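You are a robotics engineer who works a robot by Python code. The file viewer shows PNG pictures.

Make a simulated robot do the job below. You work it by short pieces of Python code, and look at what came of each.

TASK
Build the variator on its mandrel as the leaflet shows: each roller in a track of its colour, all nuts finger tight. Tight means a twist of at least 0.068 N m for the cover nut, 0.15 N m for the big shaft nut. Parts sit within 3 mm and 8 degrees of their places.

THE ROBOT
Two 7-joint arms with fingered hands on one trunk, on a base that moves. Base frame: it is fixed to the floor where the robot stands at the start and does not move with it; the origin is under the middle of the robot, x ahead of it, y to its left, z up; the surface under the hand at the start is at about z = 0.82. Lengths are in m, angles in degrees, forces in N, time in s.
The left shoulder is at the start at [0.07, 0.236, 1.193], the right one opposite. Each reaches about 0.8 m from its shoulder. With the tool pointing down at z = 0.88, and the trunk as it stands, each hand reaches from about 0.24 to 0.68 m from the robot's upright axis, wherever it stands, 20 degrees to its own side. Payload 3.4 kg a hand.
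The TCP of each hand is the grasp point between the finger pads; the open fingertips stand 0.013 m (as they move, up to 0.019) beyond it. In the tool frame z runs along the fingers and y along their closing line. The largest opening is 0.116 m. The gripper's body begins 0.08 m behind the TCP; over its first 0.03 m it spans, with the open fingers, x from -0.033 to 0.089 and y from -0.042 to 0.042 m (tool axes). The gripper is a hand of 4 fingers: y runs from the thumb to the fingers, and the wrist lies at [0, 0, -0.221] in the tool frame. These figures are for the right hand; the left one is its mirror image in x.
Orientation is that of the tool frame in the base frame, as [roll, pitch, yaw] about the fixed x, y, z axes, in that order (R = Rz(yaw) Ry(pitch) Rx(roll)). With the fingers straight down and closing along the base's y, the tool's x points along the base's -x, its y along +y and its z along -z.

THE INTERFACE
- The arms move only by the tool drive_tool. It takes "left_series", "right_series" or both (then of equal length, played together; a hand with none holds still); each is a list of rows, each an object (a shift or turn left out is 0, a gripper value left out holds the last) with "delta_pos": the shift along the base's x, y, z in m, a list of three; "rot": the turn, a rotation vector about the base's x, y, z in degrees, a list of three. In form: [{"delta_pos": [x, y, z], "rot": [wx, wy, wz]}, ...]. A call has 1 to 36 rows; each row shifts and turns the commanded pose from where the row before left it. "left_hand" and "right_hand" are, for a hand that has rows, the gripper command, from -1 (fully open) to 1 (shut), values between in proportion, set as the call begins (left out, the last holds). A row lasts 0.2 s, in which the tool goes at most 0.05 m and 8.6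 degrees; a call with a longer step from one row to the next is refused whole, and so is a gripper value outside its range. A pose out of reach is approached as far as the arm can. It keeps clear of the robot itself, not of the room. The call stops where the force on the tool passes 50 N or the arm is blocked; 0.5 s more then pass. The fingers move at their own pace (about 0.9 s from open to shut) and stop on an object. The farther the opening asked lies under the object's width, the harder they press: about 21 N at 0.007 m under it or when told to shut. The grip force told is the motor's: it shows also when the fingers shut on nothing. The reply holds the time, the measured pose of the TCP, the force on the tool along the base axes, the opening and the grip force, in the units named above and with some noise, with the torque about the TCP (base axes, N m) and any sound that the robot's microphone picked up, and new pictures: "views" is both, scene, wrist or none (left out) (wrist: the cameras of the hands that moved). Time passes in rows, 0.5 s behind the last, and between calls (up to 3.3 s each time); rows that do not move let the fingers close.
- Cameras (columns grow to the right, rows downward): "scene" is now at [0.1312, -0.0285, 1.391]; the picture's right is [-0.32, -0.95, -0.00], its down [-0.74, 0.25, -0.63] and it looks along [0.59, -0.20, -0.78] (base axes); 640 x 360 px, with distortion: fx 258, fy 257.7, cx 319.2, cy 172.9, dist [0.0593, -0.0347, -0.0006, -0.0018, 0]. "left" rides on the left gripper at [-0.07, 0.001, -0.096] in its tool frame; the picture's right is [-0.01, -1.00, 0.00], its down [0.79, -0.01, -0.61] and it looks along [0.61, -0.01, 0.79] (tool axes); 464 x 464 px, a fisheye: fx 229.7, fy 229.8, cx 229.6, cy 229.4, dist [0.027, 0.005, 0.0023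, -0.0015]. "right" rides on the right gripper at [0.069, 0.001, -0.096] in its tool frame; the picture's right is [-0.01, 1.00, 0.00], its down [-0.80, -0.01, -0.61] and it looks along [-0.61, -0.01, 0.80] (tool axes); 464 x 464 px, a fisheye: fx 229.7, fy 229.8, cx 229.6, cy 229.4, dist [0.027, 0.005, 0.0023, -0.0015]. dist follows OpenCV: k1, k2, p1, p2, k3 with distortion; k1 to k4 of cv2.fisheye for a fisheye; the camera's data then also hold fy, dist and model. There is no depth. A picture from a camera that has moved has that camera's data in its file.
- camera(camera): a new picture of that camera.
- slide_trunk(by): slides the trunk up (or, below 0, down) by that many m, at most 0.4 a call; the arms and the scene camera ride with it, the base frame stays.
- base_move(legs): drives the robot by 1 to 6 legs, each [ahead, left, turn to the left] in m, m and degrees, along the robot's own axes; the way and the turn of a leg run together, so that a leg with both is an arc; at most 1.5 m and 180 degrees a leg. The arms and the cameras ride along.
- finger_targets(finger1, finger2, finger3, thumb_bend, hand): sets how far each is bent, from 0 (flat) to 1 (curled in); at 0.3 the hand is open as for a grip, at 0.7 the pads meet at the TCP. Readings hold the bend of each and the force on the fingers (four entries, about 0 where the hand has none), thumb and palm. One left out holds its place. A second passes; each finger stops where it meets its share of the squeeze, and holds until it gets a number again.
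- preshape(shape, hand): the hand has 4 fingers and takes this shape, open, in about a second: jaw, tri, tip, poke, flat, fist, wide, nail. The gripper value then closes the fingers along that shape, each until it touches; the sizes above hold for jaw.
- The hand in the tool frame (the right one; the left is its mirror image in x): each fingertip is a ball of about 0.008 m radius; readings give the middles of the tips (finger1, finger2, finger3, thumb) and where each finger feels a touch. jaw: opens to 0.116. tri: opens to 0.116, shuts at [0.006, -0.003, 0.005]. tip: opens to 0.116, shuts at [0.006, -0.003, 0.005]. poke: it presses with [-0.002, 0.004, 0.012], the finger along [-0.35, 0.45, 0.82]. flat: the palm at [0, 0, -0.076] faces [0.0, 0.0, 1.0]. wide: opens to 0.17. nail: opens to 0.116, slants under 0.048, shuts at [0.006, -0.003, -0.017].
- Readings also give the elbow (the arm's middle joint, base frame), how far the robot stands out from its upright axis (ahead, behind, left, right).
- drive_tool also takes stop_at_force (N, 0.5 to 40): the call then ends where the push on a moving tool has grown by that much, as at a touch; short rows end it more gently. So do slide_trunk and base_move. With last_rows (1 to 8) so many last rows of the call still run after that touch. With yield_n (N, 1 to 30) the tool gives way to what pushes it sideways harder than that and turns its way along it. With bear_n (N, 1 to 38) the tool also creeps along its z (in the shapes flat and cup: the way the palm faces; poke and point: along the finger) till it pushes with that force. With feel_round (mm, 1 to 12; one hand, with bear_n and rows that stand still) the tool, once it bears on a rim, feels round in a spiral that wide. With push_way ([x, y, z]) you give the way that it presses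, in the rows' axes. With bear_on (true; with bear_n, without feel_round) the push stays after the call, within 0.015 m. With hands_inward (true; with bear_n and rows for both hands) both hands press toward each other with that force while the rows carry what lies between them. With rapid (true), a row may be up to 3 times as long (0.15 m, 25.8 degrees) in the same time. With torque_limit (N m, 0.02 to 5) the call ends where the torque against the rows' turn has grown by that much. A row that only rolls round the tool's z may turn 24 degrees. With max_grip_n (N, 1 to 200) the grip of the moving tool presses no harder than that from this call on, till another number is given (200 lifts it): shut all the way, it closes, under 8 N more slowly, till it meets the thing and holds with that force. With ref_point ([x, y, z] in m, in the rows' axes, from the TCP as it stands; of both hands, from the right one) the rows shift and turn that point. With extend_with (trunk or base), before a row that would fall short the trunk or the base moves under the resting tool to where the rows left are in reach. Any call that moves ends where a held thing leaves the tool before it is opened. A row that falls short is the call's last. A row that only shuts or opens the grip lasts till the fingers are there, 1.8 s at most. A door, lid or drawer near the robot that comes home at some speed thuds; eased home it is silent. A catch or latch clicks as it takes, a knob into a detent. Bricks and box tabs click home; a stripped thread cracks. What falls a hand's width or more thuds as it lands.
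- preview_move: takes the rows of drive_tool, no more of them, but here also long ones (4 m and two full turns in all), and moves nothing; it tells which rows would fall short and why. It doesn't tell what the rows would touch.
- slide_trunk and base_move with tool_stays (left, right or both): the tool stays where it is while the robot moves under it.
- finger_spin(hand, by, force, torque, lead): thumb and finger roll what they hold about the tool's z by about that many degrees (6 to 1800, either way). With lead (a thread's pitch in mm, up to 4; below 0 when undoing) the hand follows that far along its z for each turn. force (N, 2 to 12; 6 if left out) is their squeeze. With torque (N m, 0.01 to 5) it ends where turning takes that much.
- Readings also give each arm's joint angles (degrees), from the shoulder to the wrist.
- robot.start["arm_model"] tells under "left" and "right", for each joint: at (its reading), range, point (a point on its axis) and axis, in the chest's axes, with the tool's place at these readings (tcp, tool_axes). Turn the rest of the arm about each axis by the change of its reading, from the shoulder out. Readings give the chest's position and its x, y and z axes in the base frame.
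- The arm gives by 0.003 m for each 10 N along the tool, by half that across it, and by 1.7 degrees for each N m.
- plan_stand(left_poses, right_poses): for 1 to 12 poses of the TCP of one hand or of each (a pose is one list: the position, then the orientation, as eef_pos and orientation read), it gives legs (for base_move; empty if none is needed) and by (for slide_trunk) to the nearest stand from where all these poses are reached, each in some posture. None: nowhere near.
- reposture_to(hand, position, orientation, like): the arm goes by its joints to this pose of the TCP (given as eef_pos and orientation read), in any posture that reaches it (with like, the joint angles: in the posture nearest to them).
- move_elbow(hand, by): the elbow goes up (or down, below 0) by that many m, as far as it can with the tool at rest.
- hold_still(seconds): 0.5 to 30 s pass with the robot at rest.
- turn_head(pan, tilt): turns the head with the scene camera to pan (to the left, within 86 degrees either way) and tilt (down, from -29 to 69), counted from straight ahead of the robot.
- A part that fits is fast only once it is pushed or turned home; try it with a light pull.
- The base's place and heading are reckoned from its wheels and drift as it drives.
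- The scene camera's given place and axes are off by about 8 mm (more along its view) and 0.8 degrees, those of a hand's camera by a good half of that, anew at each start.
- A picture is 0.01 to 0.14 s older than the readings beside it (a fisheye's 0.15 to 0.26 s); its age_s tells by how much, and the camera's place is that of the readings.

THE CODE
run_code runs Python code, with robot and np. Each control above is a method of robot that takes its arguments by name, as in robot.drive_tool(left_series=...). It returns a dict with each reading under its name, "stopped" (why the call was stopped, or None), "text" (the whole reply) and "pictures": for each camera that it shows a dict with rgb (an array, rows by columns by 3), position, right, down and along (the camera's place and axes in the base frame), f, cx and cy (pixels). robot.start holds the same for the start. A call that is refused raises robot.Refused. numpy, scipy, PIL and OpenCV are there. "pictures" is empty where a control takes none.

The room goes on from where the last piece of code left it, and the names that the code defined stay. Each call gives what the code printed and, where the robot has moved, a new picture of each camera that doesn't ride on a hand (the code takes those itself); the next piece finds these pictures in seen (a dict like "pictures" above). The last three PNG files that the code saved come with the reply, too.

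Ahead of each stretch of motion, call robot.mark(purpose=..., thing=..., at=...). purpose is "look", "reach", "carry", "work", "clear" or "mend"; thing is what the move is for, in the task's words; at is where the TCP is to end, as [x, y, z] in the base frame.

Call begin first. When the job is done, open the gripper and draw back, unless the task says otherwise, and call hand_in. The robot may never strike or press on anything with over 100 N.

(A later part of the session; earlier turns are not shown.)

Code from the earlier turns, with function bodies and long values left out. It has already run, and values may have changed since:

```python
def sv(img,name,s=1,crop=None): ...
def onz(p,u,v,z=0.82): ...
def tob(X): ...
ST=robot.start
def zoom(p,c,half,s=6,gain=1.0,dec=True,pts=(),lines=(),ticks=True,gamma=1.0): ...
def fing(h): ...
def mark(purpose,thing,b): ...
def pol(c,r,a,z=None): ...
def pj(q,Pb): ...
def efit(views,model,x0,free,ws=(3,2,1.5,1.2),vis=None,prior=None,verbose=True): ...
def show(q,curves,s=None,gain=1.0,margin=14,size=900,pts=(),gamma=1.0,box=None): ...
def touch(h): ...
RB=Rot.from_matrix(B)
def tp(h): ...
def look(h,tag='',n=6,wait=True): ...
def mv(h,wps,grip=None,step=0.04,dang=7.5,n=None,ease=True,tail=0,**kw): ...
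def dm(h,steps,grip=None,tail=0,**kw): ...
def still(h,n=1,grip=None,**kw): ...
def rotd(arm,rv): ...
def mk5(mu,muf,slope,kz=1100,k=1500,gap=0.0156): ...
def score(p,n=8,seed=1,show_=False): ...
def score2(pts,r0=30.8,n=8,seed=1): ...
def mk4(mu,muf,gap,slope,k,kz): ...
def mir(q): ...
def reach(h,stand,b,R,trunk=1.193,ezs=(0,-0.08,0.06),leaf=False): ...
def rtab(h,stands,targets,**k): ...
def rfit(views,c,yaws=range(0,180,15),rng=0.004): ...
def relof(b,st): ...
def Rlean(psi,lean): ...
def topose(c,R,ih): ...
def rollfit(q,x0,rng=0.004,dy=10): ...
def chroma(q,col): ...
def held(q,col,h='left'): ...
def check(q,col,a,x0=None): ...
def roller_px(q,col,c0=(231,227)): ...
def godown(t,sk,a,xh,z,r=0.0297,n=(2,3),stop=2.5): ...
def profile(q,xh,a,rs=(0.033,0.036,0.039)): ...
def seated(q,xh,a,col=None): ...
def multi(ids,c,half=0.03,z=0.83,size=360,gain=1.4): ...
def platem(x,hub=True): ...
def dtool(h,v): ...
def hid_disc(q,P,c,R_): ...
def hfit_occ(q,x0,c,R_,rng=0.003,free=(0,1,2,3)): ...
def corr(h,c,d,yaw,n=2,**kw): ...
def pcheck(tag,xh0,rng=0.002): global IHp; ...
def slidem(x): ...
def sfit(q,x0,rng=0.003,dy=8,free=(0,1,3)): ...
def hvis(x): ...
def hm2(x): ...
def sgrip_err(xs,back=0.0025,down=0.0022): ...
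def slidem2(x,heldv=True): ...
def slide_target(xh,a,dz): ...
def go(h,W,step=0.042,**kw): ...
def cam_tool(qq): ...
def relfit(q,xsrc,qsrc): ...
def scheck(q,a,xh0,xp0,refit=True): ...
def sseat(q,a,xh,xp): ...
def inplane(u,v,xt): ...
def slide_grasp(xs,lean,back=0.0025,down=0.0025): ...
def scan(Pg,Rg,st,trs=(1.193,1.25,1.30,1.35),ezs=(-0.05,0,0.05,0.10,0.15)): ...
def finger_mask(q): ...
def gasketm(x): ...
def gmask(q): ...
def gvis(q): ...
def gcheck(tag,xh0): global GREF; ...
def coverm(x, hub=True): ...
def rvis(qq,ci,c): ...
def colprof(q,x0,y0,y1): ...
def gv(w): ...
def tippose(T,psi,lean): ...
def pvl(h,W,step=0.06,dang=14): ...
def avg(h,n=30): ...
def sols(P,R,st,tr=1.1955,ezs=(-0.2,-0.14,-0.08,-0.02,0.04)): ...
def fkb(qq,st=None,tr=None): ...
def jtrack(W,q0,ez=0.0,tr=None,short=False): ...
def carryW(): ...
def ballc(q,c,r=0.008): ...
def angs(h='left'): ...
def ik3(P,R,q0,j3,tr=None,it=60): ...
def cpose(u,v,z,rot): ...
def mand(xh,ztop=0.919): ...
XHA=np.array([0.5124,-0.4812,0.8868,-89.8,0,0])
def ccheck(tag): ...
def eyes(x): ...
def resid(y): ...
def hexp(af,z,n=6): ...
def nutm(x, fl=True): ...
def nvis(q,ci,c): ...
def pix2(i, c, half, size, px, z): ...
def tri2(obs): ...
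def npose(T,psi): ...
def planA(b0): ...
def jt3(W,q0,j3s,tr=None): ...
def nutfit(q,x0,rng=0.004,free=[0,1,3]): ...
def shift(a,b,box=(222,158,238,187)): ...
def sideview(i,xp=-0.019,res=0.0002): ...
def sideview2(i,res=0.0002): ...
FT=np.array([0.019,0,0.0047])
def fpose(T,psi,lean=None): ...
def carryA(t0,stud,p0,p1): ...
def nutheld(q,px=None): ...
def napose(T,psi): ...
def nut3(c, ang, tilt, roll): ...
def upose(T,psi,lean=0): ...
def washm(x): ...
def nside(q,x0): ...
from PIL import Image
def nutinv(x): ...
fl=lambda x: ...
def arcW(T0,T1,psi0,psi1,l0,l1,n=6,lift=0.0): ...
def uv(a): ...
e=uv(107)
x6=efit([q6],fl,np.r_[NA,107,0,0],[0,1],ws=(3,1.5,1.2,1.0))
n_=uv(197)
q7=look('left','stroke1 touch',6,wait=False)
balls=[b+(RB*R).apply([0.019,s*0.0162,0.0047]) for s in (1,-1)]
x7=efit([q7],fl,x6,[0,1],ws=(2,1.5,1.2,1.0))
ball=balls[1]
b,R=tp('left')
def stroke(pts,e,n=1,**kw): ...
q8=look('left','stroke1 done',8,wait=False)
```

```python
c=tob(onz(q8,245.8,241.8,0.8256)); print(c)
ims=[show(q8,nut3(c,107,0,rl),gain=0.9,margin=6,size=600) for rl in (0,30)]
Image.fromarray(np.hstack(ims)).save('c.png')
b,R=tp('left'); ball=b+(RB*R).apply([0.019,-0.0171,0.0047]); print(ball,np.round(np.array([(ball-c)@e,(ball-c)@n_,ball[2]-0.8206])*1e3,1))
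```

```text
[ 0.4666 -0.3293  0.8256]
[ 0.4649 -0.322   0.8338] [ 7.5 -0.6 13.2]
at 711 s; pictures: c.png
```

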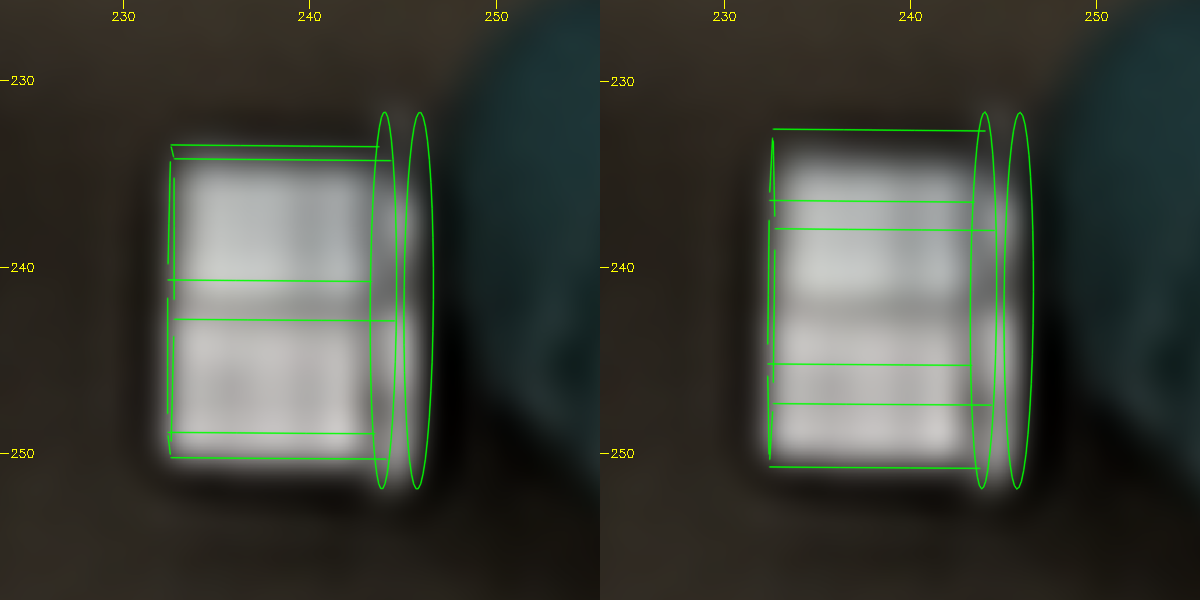

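```python
mark('mend','cover nut',tp('left')[0]-0.0087*e+[0,0,0.0036])
r=dm('left',[([0,0,0.004],0,1),(-0.003*e+[0,0,0.0025],0,1),(-0.0045*e+0.0006*n_,0,1),(-0.0012*e+[0,0,-0.001],0,1),([0,0,-0.001],0,1),([0,0,-0.001],0,1)],tail=1); fing('left'); angs()
q9=look('left','stroke2 touch',6,wait=False)
b,R=tp('left'); ball=b+(RB*R).apply([0.019,-0.0171,0.0047]); print(ball,np.round(np.array([(ball-c)@e,(ball-c)@n_,ball[2]-0.8206])*1e3,1))
Image.fromarray(show(q9,nut3(c,107,0,0)+[ballc(q9,ball)],gain=1.2,margin=8,size=800)).save('c.png')
```

```text
left t=713.1 at [ 0.4679 -0.3481  0.8563] yaw -163.2 tilt [-49.3 -14.8] F [0.2 0.9 0.4] M [ 0.01 -0.05 -0.02] w 0.0162 g 0.0 j [ 55  25 -97  72 -46  71 156]
  >> stops so far: 1
left tip w 0.0162 bend [0.64, 0.64, 0.64, 0.64] tips [[-0.0187, 0.0165, 0.0054], [0.0185, 0.0169, 0.0053], [0.0194, -0.0171, 0.0055], [-0.019, -0.0173, 0.0052]] ff [0.0, 0.1, 0.5, 0.1, 0.0, 0.1]
contact offsets (bench), angle under equator, place [([0.4, 0.2, -5.8], 85.8, [0.4667, -0.3304, 0.8307])]
[ 0.4667 -0.3307  0.8373] [-1.3  0.3 16.7]
at 713 s; pictures: scene, c.png
```

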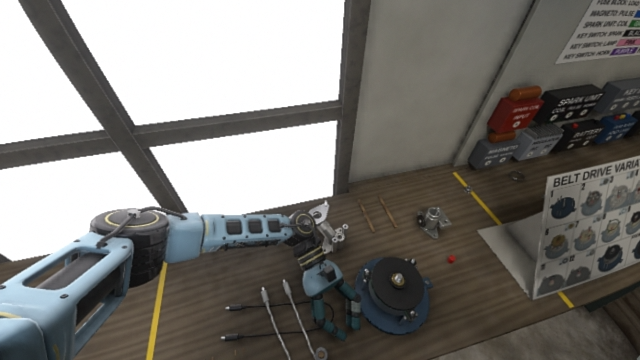

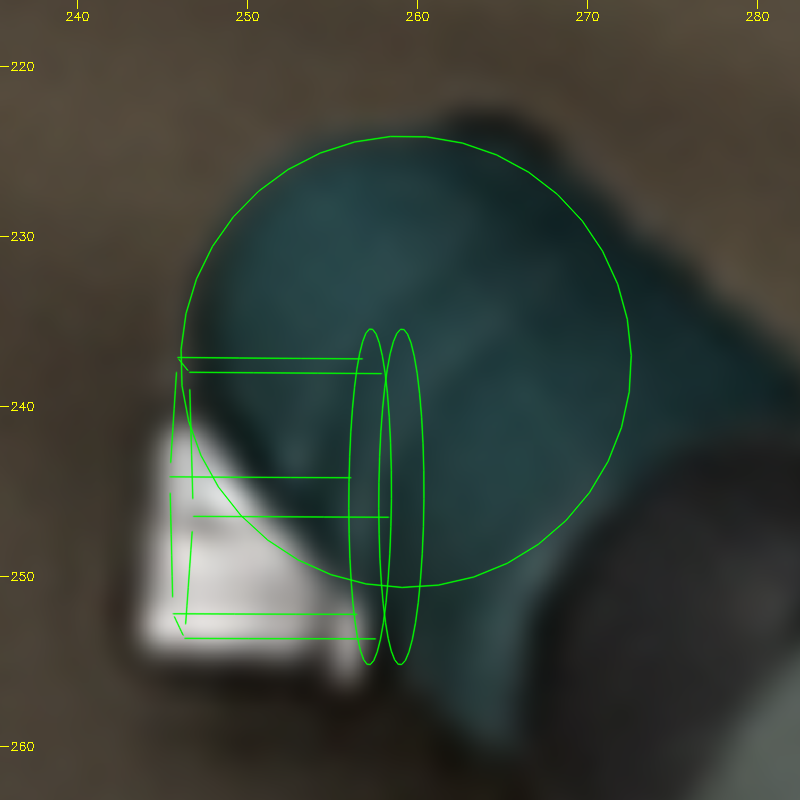

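```python
mark('mend','cover nut',tp('left')[0]+0.0205*e)
r=stroke([(0,16.7),(0.3,16.2),(1.6,16.0),(3.2,15.8),(4.8,15.5),(6.4,15.1),(8,14.6),(9.5,14.0),(11,13.4),(12.5,12.8),(15,12.4),(18,12.8),(20.5,13.5)],e,tail=1); fing('left')
q10=look('left','stroke2 done',8,wait=False)
Image.fromarray(zoom(q10,(234,243),32,13,1.4)).save('c.png'); sv(q10['rgb'],'a.png',2)
```

```text
left t=715.9 at [ 0.4617 -0.3287  0.8532] yaw -163.1 tilt [-49.3 -14.8] F [-0.2 -0.3 -0.8] M [0.   0.02 0.01] w 0.0166 g 0.1 j [ 54  29 -98  77 -47  70 156]
  >> stops so far: 1
left tip w 0.0166 bend [0.64, 0.64, 0.64, 0.64] tips [[-0.0187, 0.0165, 0.0054], [0.0185, 0.0169, 0.0053], [0.0188, -0.0167, 0.0045], [-0.019, -0.0173, 0.0052]] ff [0.0, 0.0, 0.0, 0.1, 0.0, 0.0]
at 716 s; pictures: scene, c.png, a.png
```

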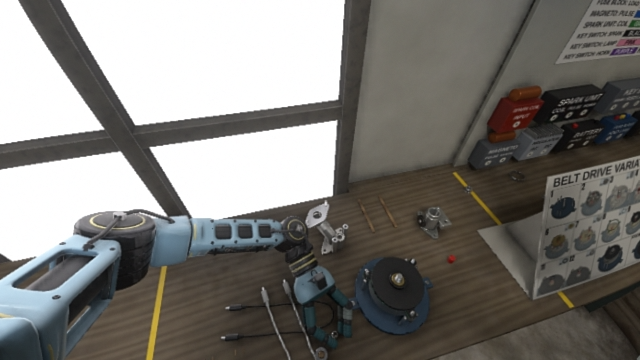

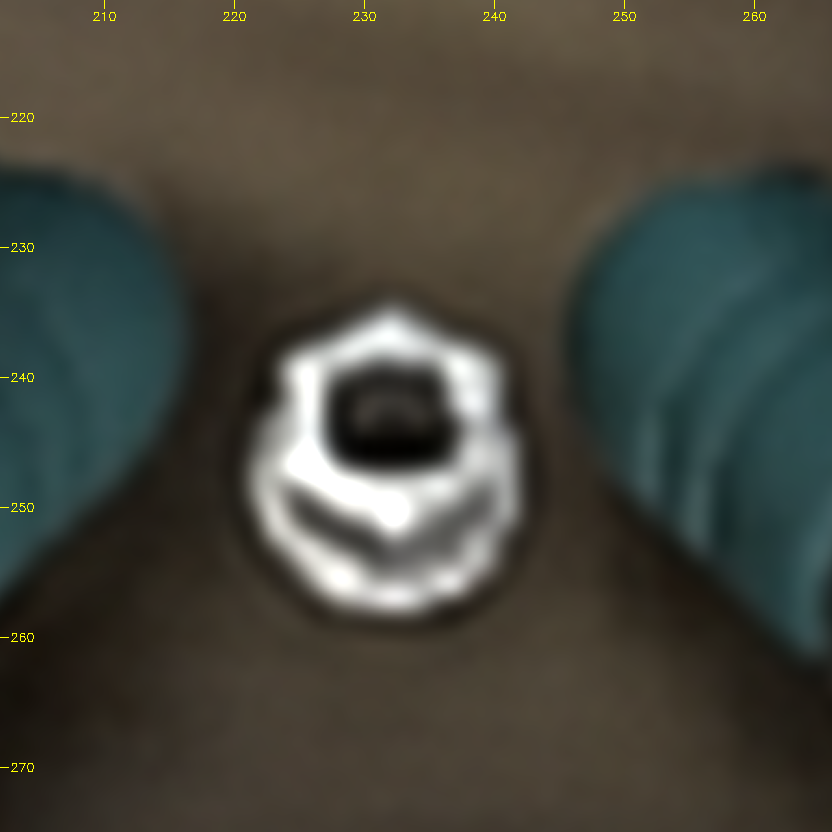

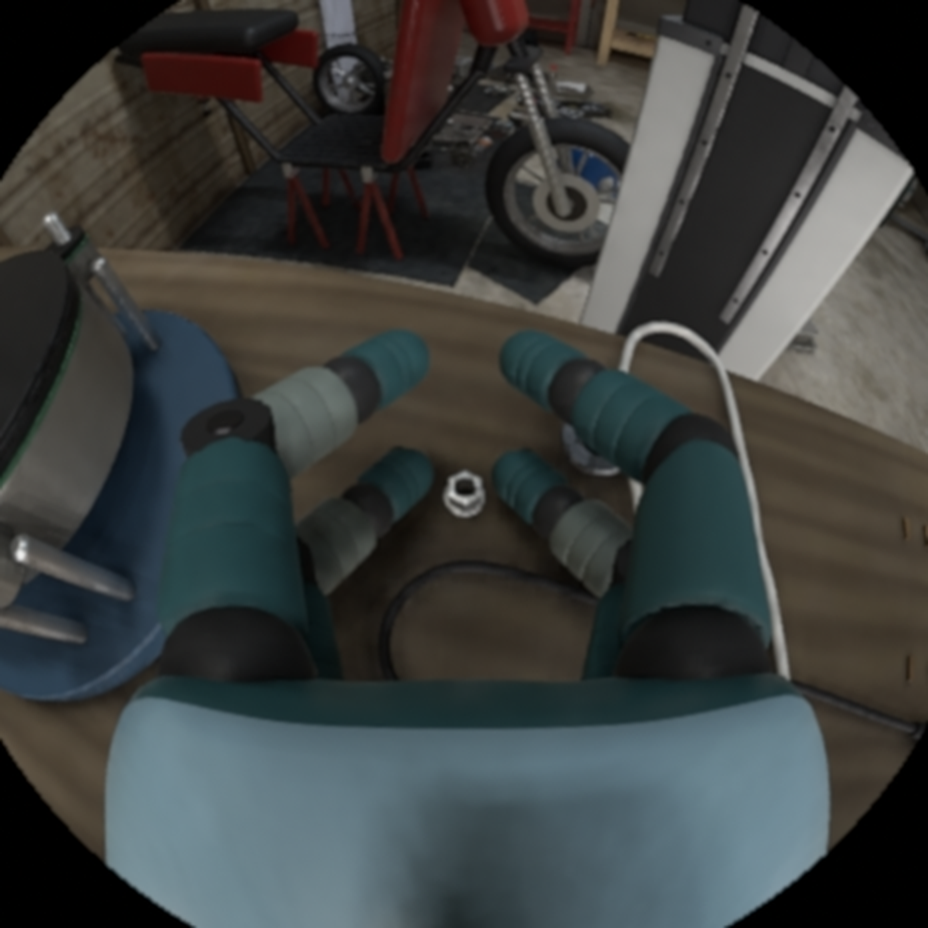

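```python
xa=nutfit(q10,np.r_[tob(onz(q10,232,242.7,0.8289)),107,0,0],0.0015)
b,R=tp('left'); print('FT',b+(RB*R).apply(FT))
s2=look('scene','manifold',6,wait=False)
q0=np.array(ST['left_joint angles'])
for psi in (197,202,207):
    for ln in (-70,-74):
        print(psi,ln,end=' '); jt3([fpose(np.r_[xa[:2],0.827],psi,ln)],q0,[-98])
S60=pol(XHA,0.065,60,0.9038); print(S60)
for psi in (185,200,215,230,245,260):
    print(psi,end=' '); jt3([fpose(S60+[0,0,0.008],psi,-74)],q0,[-98])
Image.fromarray(show(q10,nutm(xa),gain=1.0,margin=6,size=600)).save('c.png')
p=pj(s2,[0.68,-0.36,0.89])[0]; Image.fromarray(zoom(s2,p,50,9,1.5)).save('b.png')
```

```text
fit [0.4664, -0.3258, 0.8289, 109.8111, 0.0, 0.0] n 56 med px 0.23 sd [0.12, 0.13, 4.2]
FT [ 0.465  -0.3271  0.834 ]
197 -70 [52, 25, -98, 66, -41, 76, 148] m 24 e 0.000 tcp [ 0.464 -0.326  0.846] wrist [ 0.663 -0.266  0.922] elb [ 0.58 -0.03  1.1 ]
197 -74 [51, 23, -98, 60, -37, 81, 145] m 27 e 0.000 tcp [ 0.466 -0.326  0.847] wrist [ 0.669 -0.264  0.908] elb [ 0.58 -0.04  1.1 ]
202 -70 [52, 29, -98, 71, -39, 71, 149] m 23 e 0.000 tcp [ 0.465 -0.327  0.846] wrist [ 0.657 -0.249  0.922] elb [ 0.58 -0.02  1.1 ]
202 -74 [50, 27, -98, 65, -35, 75, 146] m 26 e 0.000 tcp [ 0.466 -0.326  0.847] wrist [ 0.663 -0.246  0.908] elb [ 0.58 -0.02  1.1 ]
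207 -70 [51, 33, -98, 75, -37, 66, 150] m 22 e 0.000 tcp [ 0.465 -0.327  0.846] wrist [ 0.65  -0.232  0.922] elb [0.58 0.   1.11]
207 -74 [50, 31, -98, 70, -33, 70, 146] m 26 e 0.000 tcp [ 0.466 -0.326  0.847] wrist [ 0.656 -0.229  0.908] elb [ 0.58 -0.01  1.1 ]
[ 0.5449 -0.4249  0.9038]
185 [63, -14, -98, 5, -34, 115, 141] m 0 e 0.033 tcp [ 0.544 -0.425  0.931] wrist [ 0.736 -0.386  1.008] elb [ 0.55 -0.19  1.14]
200 [63, 3, -98, 31, -27, 94, 150] m 21 e 0.000 tcp [ 0.544 -0.425  0.931] wrist [ 0.744 -0.352  0.992] elb [ 0.57 -0.15  1.14]
215 [63, 21, -98, 60, -23, 70, 156] m 16 e 0.000 tcp [ 0.544 -0.425  0.931] wrist [ 0.719 -0.303  0.992] elb [ 0.6  -0.06  1.14]
230 [61, 33, -98, 79, -20, 49, 158] m 14 e 0.000 tcp [ 0.544 -0.425  0.931] wrist [ 0.681 -0.262  0.992] elb [ 0.6  -0.01  1.14]
245 [57, 41, -98, 94, -14, 28, 154] m 18 e 0.000 tcp [ 0.545 -0.426  0.931] wrist [ 0.635 -0.233  0.992] elb [0.59 0.03 1.14]
260 [53, 45, -98, 105, 22, 9, 119] m 39 e 0.000 tcp [ 0.545 -0.426  0.931] wrist [ 0.582 -0.216  0.992] elb [0.58 0.06 1.13]
at 716 s; pictures: c.png, b.png
```

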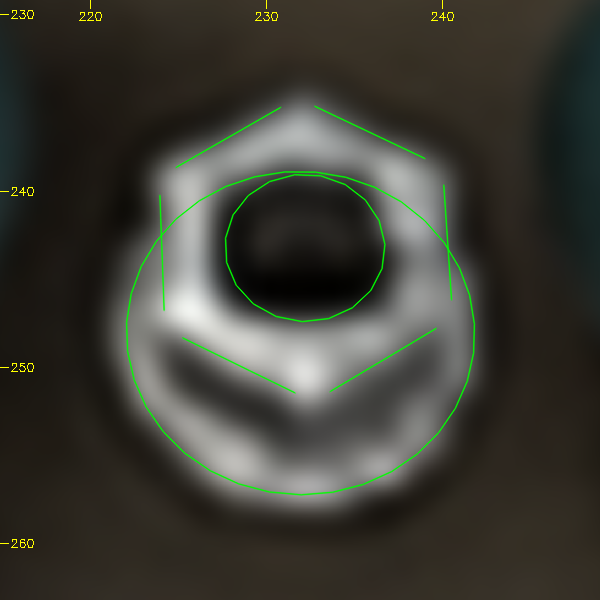

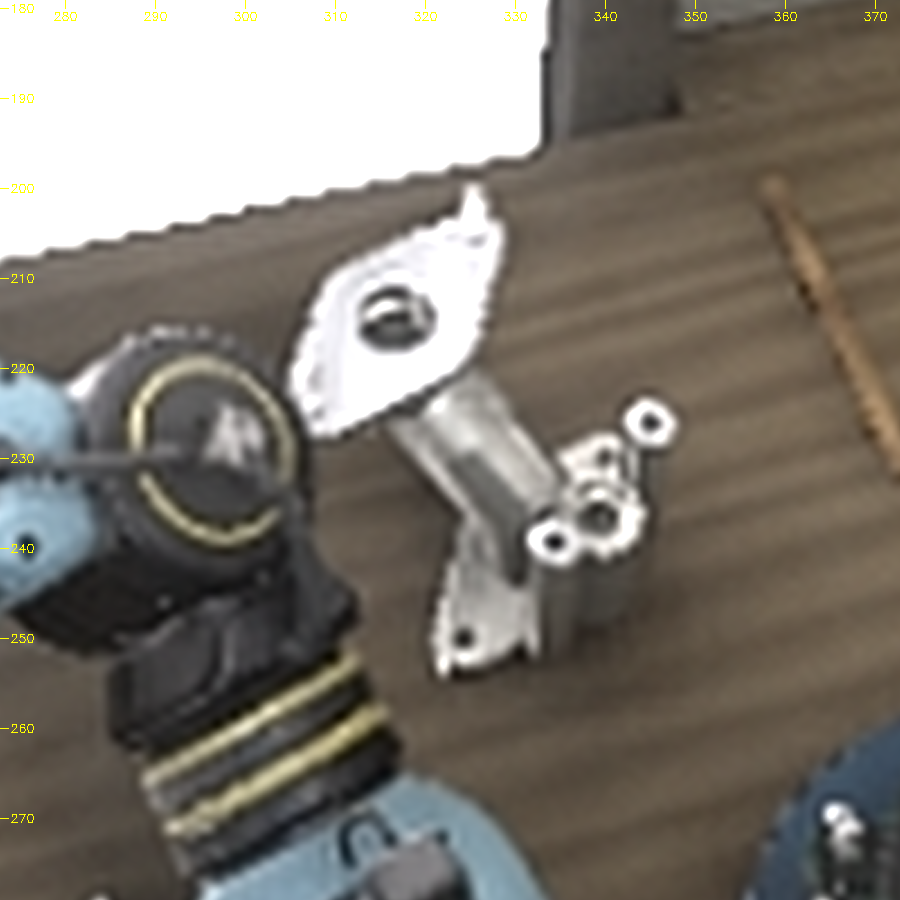

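```python
print(tob(onz(s2,307,226,0.90)),tob(onz(s2,323,252,0.825)))
LN=-74
W=[fpose(np.r_[xa[:2],0.8325],201,-72),fpose(np.r_[xa[:2],0.8292],202,-74)]
mark('reach','cover nut',W[-1][0])
r=mv('left',W,step=0.004,dang=4,tail=1,stop_at_force=6); fing('left')
q11=look('left','nutA flat low',8,wait=False)
xa2=nutfit(q11,xa,0.002)
b,R=tp('left'); F=b+(RB*R).apply(FT); print('FT',F,'nut-FT',np.round((xa2[:3]-F)*1e3,1), 'along/side',np.round([(xa2[:3]-F)@uv(202)*1e3,(xa2[:3]-F)@uv(292)*1e3],1))
balls=[b+(RB*R).apply([0.019,s*0.0164,0.0047]) for s in (1,-1)]
Image.fromarray(show(q11,nutm(xa2)+[ballc(q11,c,0.0075) for c in balls],gain=1.2,margin=4,size=900)).save('c.png'); sv(q11['rgb'],'a.png',2)
```

```text
[ 0.6928 -0.3219  0.9   ] [ 0.6515 -0.3539  0.825 ]
left t=717.4 at [ 0.4658 -0.326   0.8488] yaw -158.0 tilt [-51.1 -20.6] F [-0.7 -0.3  0.3] M [-0.01 -0.01 -0.01] w 0.0166 g 0.1 j [ 48  28 -94  68 -39  75 148]
  >> stops so far: 1
left tip w 0.0166 bend [0.64, 0.64, 0.64, 0.64] tips [[-0.0187, 0.0165, 0.0054], [0.0185, 0.0169, 0.0053], [0.0188, -0.0167, 0.0045], [-0.019, -0.0173, 0.0052]] ff [0.1, 0.1, 0.0, 0.1, 0.0, 0.0]
fit [0.4671, -0.3275, 0.8289, 107.5559, 0.0, 0.0] n 55 med px 0.20 sd [0.11, 0.13, 3.93]
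FT [ 0.4663 -0.3263  0.8288] nut-FT [ 0.8 -1.1  0.1] along/side [-0.3  1.3]
at 717 s; pictures: scene, c.png, a.png
```

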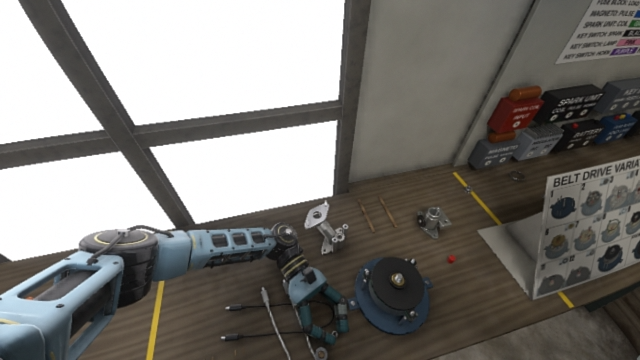

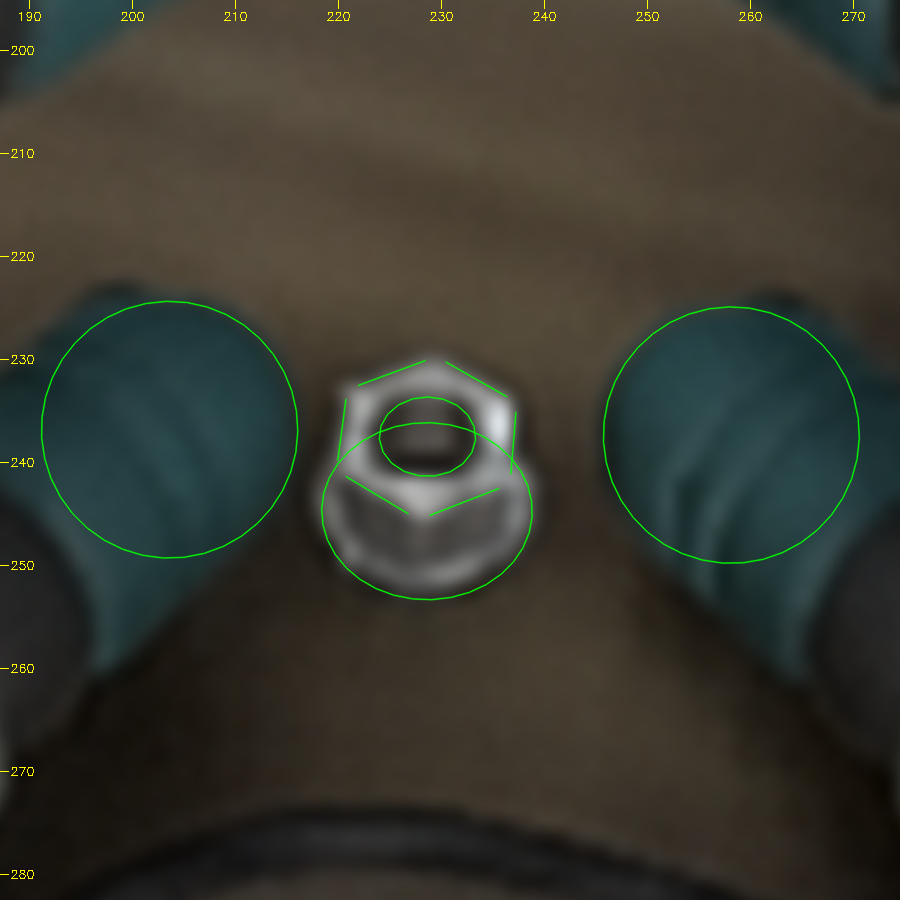

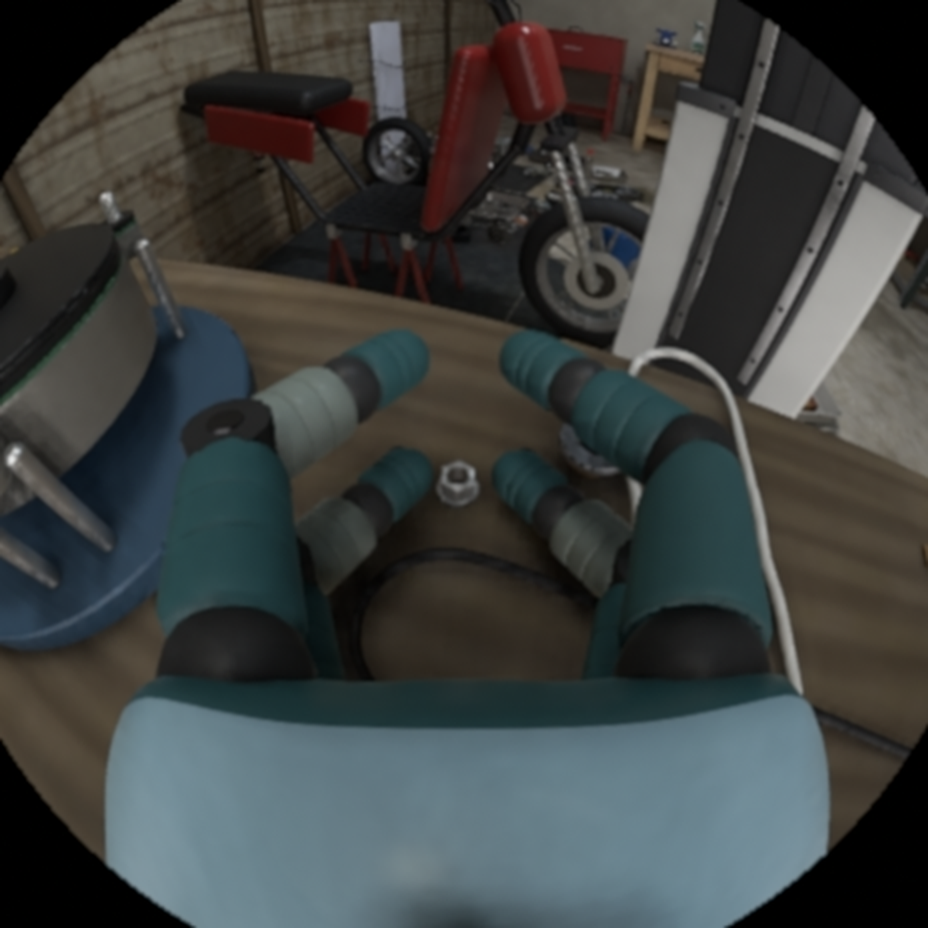

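```python
r=dm('left',[(0.0010*uv(292)+[0,0,-0.0006],0,1),([0,0,0],0,3)],grip=1.0,max_grip_n=2); fing('left'); angs()
q12=look('left','nutA closed',6,wait=False); b,R=tp('left'); print('FT',b+(RB*R).apply(FT))
r=dm('left',[([0,0,-0.001],0,3)],tail=2); fing('left'); angs(); touch('left')
q13=look('left','nutA pressed',6,wait=False); b,R=tp('left'); print('FT',b+(RB*R).apply(FT))
Image.fromarray(np.hstack([zoom(x,(230,240),22,14,1.5) for x in (q11,q12,q13)])).save('c.png')
```

```text
left t=718.8 at [ 0.466  -0.3276  0.8478] yaw -157.8 tilt [-51.  -20.8] F [-0.3 -0.3  0.4] M [0.02 0.01 0.02] w 0.0000 g 1.9 j [ 48  28 -94  67 -39  75 148]
  >> stops so far: 1
left tip w 0.0 bend [0.7, 0.68, 0.67, 0.7] tips [[-0.0186, 0.0076, 0.0041], [0.019, 0.0113, 0.0044], [0.0187, -0.0122, 0.0056], [-0.0196, -0.0055, 0.0048]] ff [0.0, 3.0, 3.0, 0.0, 0.0, 0.0]
contact offsets (bench), angle under equator, place [([-3.1, 5.6, 0.0], -0.0, [0.4681, -0.3321, 0.8283]), ([1.6, -6.6, -1.3], 11.0, [0.4628, -0.3229, 0.827])]
FT [ 0.4667 -0.3273  0.8282]
left t=720.0 at [ 0.466  -0.3276  0.8468] yaw -157.8 tilt [-51.  -20.8] F [-1.2  0.2  1.3] M [-0.01 -0.    0.01] w 0.0000 g 1.5 j [ 48  28 -94  67 -39  75 148]
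  >> stops so far: 1
left tip w 0.0 bend [0.7, 0.68, 0.67, 0.7] tips [[-0.0186, 0.0076, 0.0041], [0.019, 0.0113, 0.0044], [0.0185, -0.0117, 0.0043], [-0.019, -0.0042, 0.0049]] ff [0.0, 3.2, 3.5, 0.1, 0.0, 0.0]
contact offsets (bench), angle under equator, place [([-2.8, 6.4, 0.4], -2.9, [0.4684, -0.3312, 0.8277]), ([0.9, -5.9, -0.9], 8.8, [0.4634, -0.3222, 0.8269])]
touch [None, [0.0186, 0.0043, 0.0045], [0.019, -0.0059, 0.0059], None] meanF [-0.23  0.04  1.59]
FT [ 0.4667 -0.3271  0.8271]
at 720 s; pictures: scene, c.png
```

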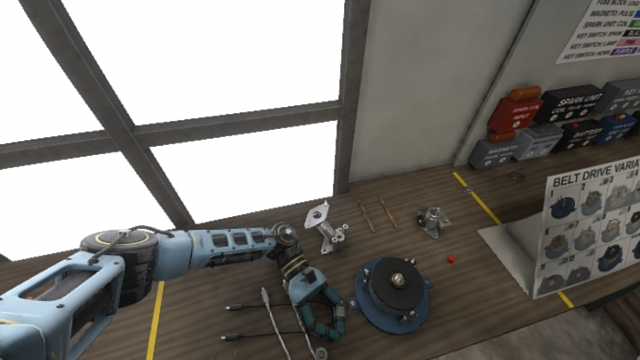

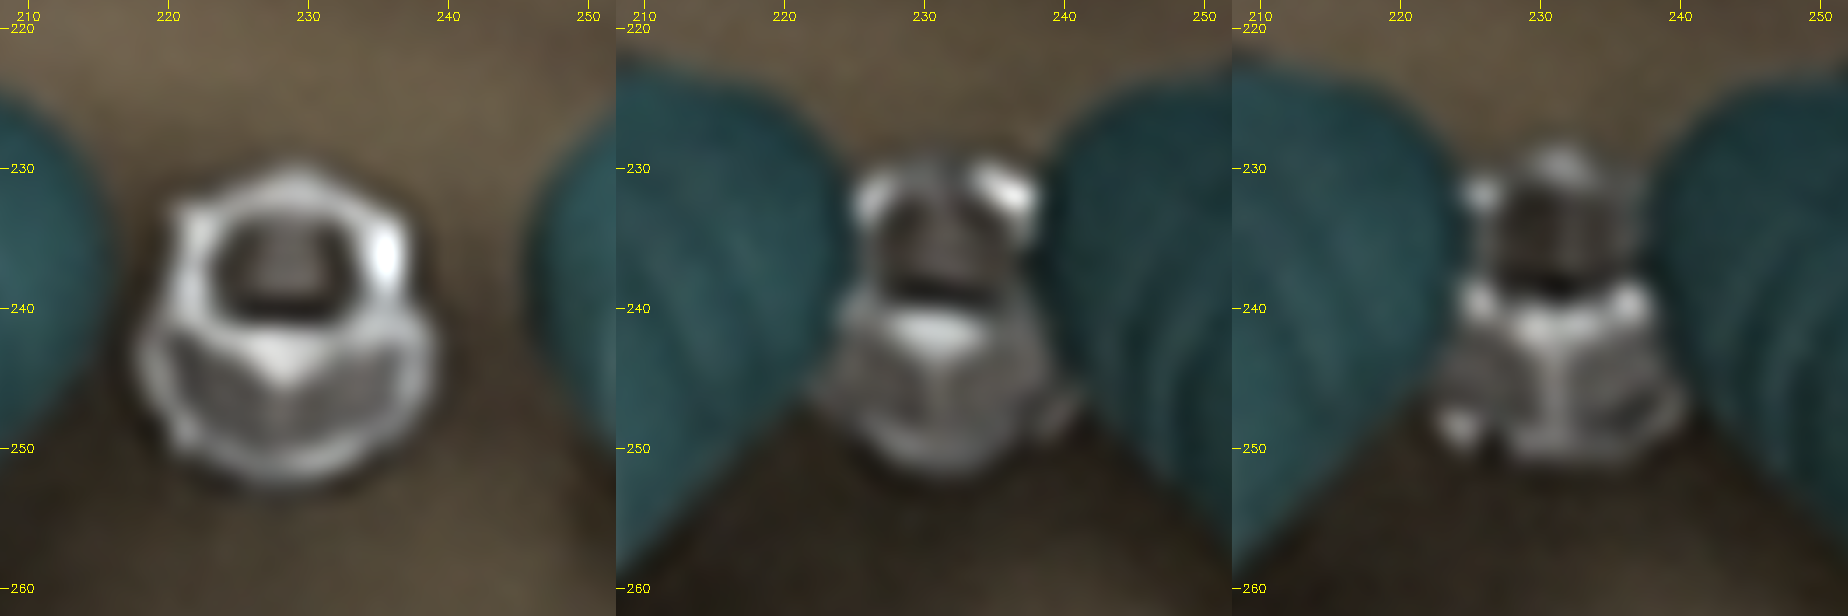

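```python
r=dm('left',[([0,0,-0.001],0,3)],tail=2); fing('left'); angs(); touch('left')
q14=look('left','nutA pressed 2',6,wait=False); b,R=tp('left'); print('FT',b+(RB*R).apply(FT))
Image.fromarray(np.hstack([zoom(x,(230,240),22,14,1.5) for x in (q12,q13,q14)])).save('c.png')
```

```text
left t=721.4 at [ 0.466  -0.3274  0.8457] yaw -157.8 tilt [-51.  -20.8] F [ 0.2 -0.   3.9] M [-0.01 -0.02  0.03] w 0.0000 g 2.2 j [ 48  28 -94  67 -39  75 148]
  >> stops so far: 1
left tip w 0.0 bend [0.7, 0.68, 0.67, 0.7] tips [[-0.0186, 0.0076, 0.0041], [0.019, 0.0113, 0.0044], [0.0182, -0.0112, 0.0051], [-0.019, -0.0042, 0.0049]] ff [0.0, 4.0, 3.8, 0.0, 0.0, 0.1]
contact offsets (bench), angle under equator, place [([-3.8, 4.4, -1.3], 12.2, [0.4674, -0.333, 0.8249]), ([2.2, -4.9, -1.5], 15.5, [0.4641, -0.3219, 0.8253])]
touch [None, [0.0197, 0.0058, 0.0065], [0.0197, -0.0058, 0.0053], None] meanF [-0.11  0.18  4.39]
FT [ 0.4667 -0.327   0.8263]
at 721 s; pictures: scene, c.png
```

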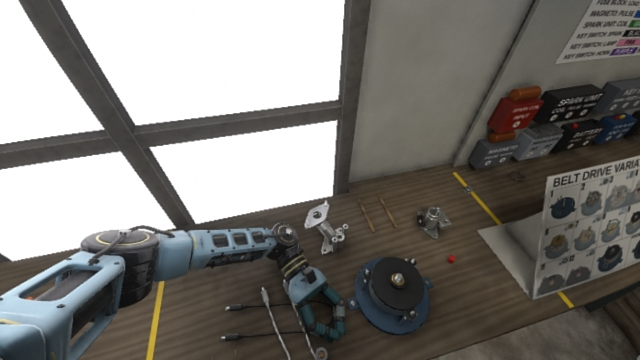

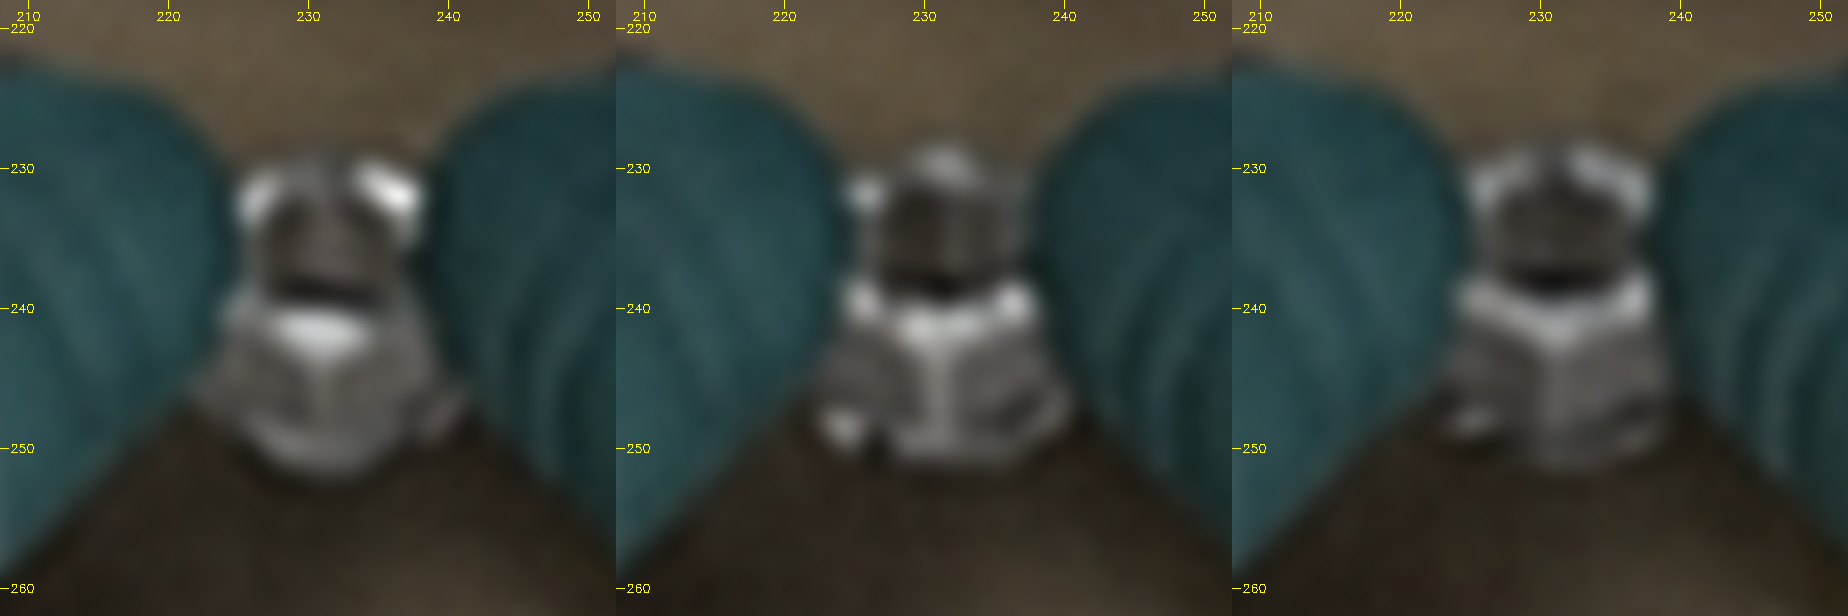

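```python
S60=pol(XHA,0.065,60,0.9038)
mark('carry','cover nut',fpose(S60+[0,0,0.006],215)[0])
r=dm('left',[([0,0,0.002],0,3),([0,0,0.004],0,3)],tail=0); fing('left'); angs()
q15=look('left','nutA lifted deep',6,wait=False); b,R=tp('left'); print('FT',b+(RB*R).apply(FT))
Image.fromarray(np.hstack([zoom(x,(230,240),22,14,1.5) for x in (q12,q14,q15)])).save('c.png')
```

```text
left t=722.7 at [ 0.466  -0.3273  0.8518] yaw -157.8 tilt [-51.  -20.8] F [ 0.3 -0.   0.2] M [-0.01  0.02  0.04] w 0.0000 g 2.1 j [ 48  28 -94  68 -39  75 148]
  >> stops so far: 1
left tip w 0.0 bend [0.7, 0.68, 0.67, 0.7] tips [[-0.0186, 0.0076, 0.0041], [0.019, 0.0113, 0.0044], [0.0182, -0.0112, 0.0051], [-0.019, -0.0042, 0.0049]] ff [0.1, 3.1, 3.1, 0.1, 0.0, 0.0]
contact offsets (bench), angle under equator, place [([-2.7, 6.6, 0.2], -1.6, [0.4685, -0.3308, 0.8325]), ([2.0, -5.7, -0.5], 4.7, [0.4639, -0.3225, 0.8324])]
FT [ 0.4669 -0.3271  0.8319]
at 723 s; pictures: scene, c.png
```

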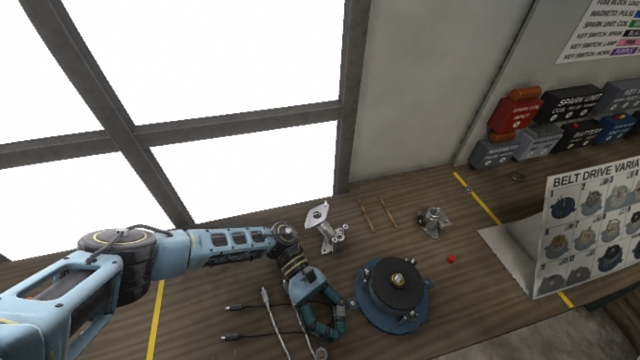

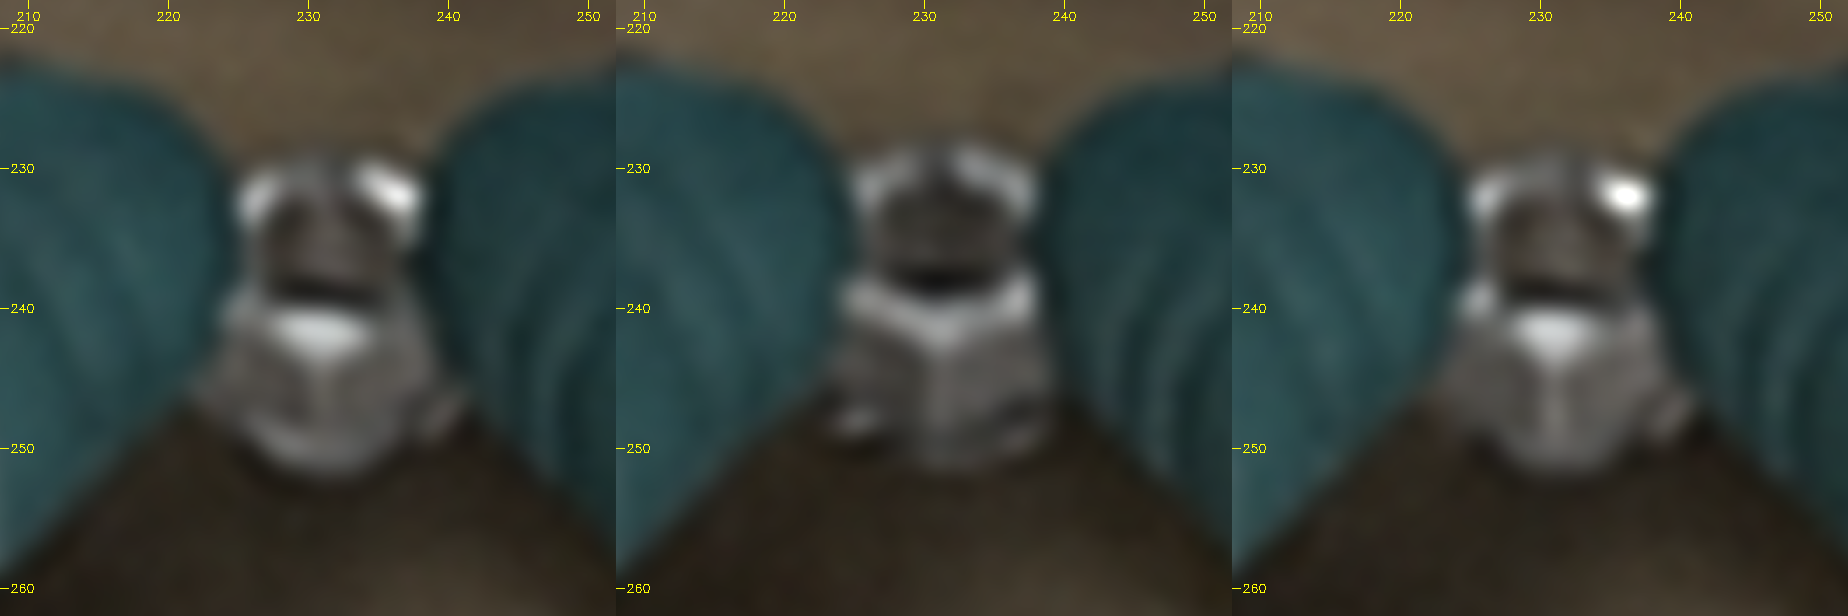

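```python
mark('mend','cover nut',tp('left')[0]-[0,0,0.006])
r=dm('left',[([0,0,-0.0040],0,2)])
r=dm('left',[([0,0,0],0,1),([0,0,-0.0022],0,2)],grip=gv(0.0125),max_grip_n=200,tail=2); fing('left'); angs(); touch('left')
q16=look('left','tips on bench',6,wait=False); b,R=tp('left'); print('FT',b+(RB*R).apply(FT))
Image.fromarray(np.hstack([zoom(x,(230,240),26,14,1.5) for x in (q11,q16)])).save('c.png')
```

```text
left t=723.5 at [ 0.4662 -0.3274  0.8475] yaw -157.8 tilt [-51.  -20.8] F [0.8 0.2 1.3] M [ 0.02 -0.03 -0.02] w 0.0000 g 2.4 j [ 48  28 -94  68 -39  75 148]
  >> stops so far: 1
left t=725.0 at [ 0.4662 -0.3274  0.8453] yaw -157.8 tilt [-51.  -20.8] F [1.4 0.4 5.3] M [-0.03  0.02 -0.03] w 0.0129 g 0.1 j [ 48  28 -94  67 -39  75 148]
  >> stops so far: 1
left tip w 0.0129 bend [0.66, 0.66, 0.66, 0.65] tips [[-0.0192, 0.0144, 0.0031], [0.0189, 0.0137, 0.0038], [0.0193, -0.0133, 0.0039], [-0.0194, -0.0143, 0.0054]] ff [0.0, 2.8, 2.3, 0.0, 0.1, 0.0]
contact offsets (bench), angle under equator, place [([-4.0, -3.2, -7.1], 54.3, [0.4688, -0.3427, 0.8189]), ([-5.0, -0.8, -6.3], 51.2, [0.4576, -0.3152, 0.8194])]
touch [None, [0.0244, 0.0152, 0.0105], [0.024, -0.0145, 0.0104], None] meanF [-0.17  0.4   4.01]
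FT [ 0.4665 -0.3269  0.8262]
at 725 s; pictures: scene, c.png
```

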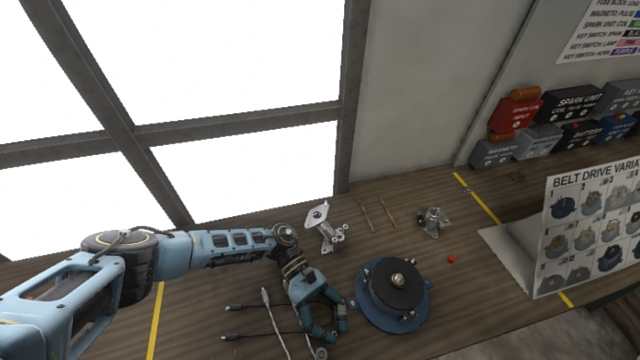

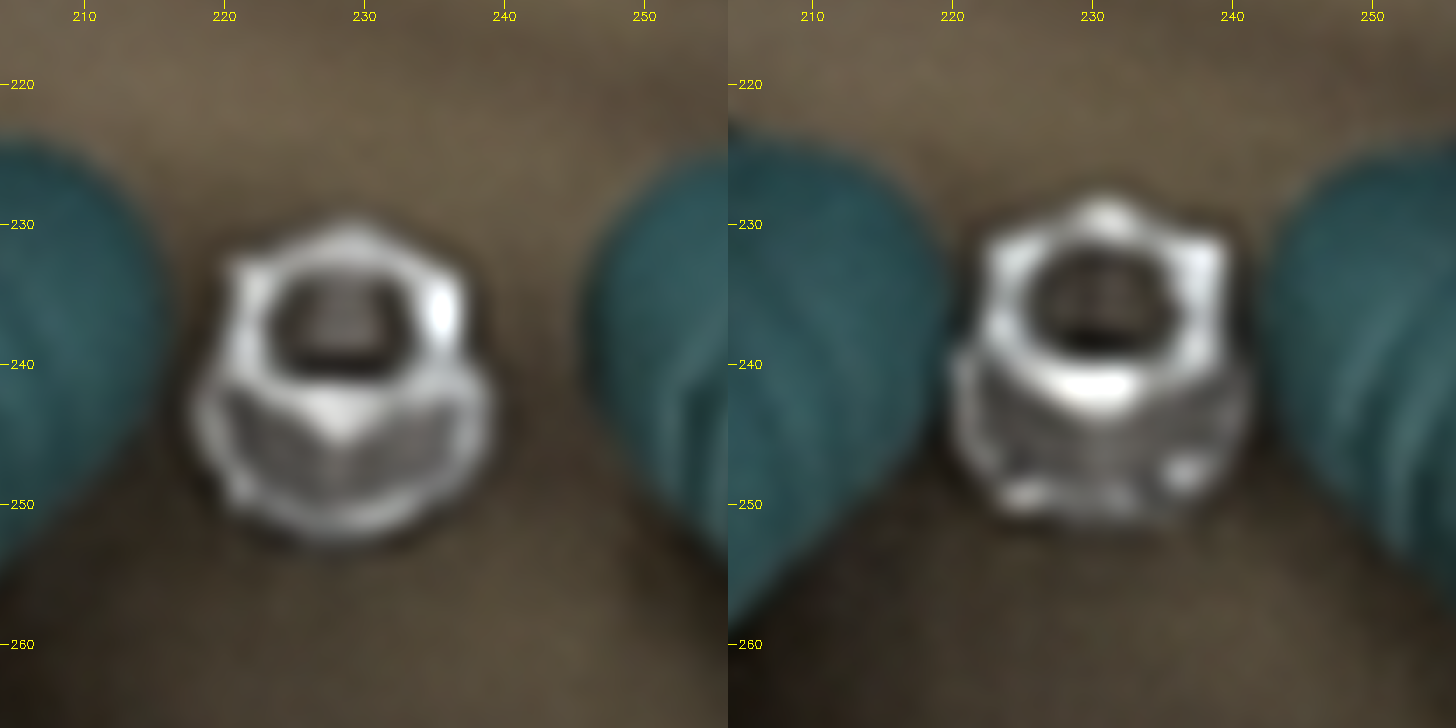

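```python
r=still('left',4,grip=1.0,max_grip_n=3); fing('left'); angs()
q17=look('left','nutA closed deep',6,wait=False)
if min(ST['left_finger forces'][1:3])>2.5:
    mark('carry','cover nut',fpose(S60+[0,0,0.006],215)[0])
    r=dm('left',[([0,0,0.003],0,2),([0,0,0.009],0,2)]); fing('left'); angs()
    q18=look('left','nutA lifted deep 2',6,wait=False); b,R=tp('left'); print('FT',b+(RB*R).apply(FT))
    Image.fromarray(np.hstack([zoom(x,(230,240),22,14,1.5) for x in (q15,q17,q18)])).save('c.png')
```

```text
left t=726.4 at [ 0.4658 -0.3272  0.8457] yaw -157.8 tilt [-51.  -20.8] F [ 0.9 -0.3  5.9] M [-0.    0.05 -0.03] w 0.0003 g 2.9 j [ 48  28 -94  67 -39  75 148]
  >> stops so far: 1
left tip w 0.0003 bend [0.7, 0.67, 0.68, 0.7] tips [[-0.0193, 0.0069, 0.0037], [0.0181, 0.0111, 0.0046], [0.0191, -0.0106, 0.0051], [-0.019, -0.0052, 0.0041]] ff [0.1, 6.4, 7.0, 0.0, 0.1, 0.0]
contact offsets (bench), angle under equator, place [([-3.9, 2.0, -4.0], 42.0, [0.4666, -0.3353, 0.8231]), ([-1.4, -4.2, -2.3], 27.2, [0.4608, -0.3214, 0.8237])]
left t=727.7 at [ 0.4658 -0.3272  0.8577] yaw -157.8 tilt [-51.  -20.8] F [-0.5 -0.1  0. ] M [-0.04 -0.02  0.01] w 0.0001 g 2.3 j [ 49  30 -94  70 -39  74 149]
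  >> stops so far: 1
left tip w 0.0001 bend [0.7, 0.68, 0.68, 0.7] tips [[-0.0193, 0.0069, 0.0037], [0.0181, 0.0111, 0.0046], [0.0184, -0.0117, 0.0058], [-0.019, -0.0052, 0.0041]] ff [0.1, 4.2, 4.2, 0.1, 0.1, 0.0]
contact offsets (bench), angle under equator, place [([-2.7, 5.8, -0.8], 7.2, [0.4679, -0.3314, 0.8383]), ([3.6, -5.6, -0.5], 4.3, [0.4645, -0.3221, 0.838])]
FT [ 0.4665 -0.3264  0.8382]
at 728 s; pictures: scene, c.png
```

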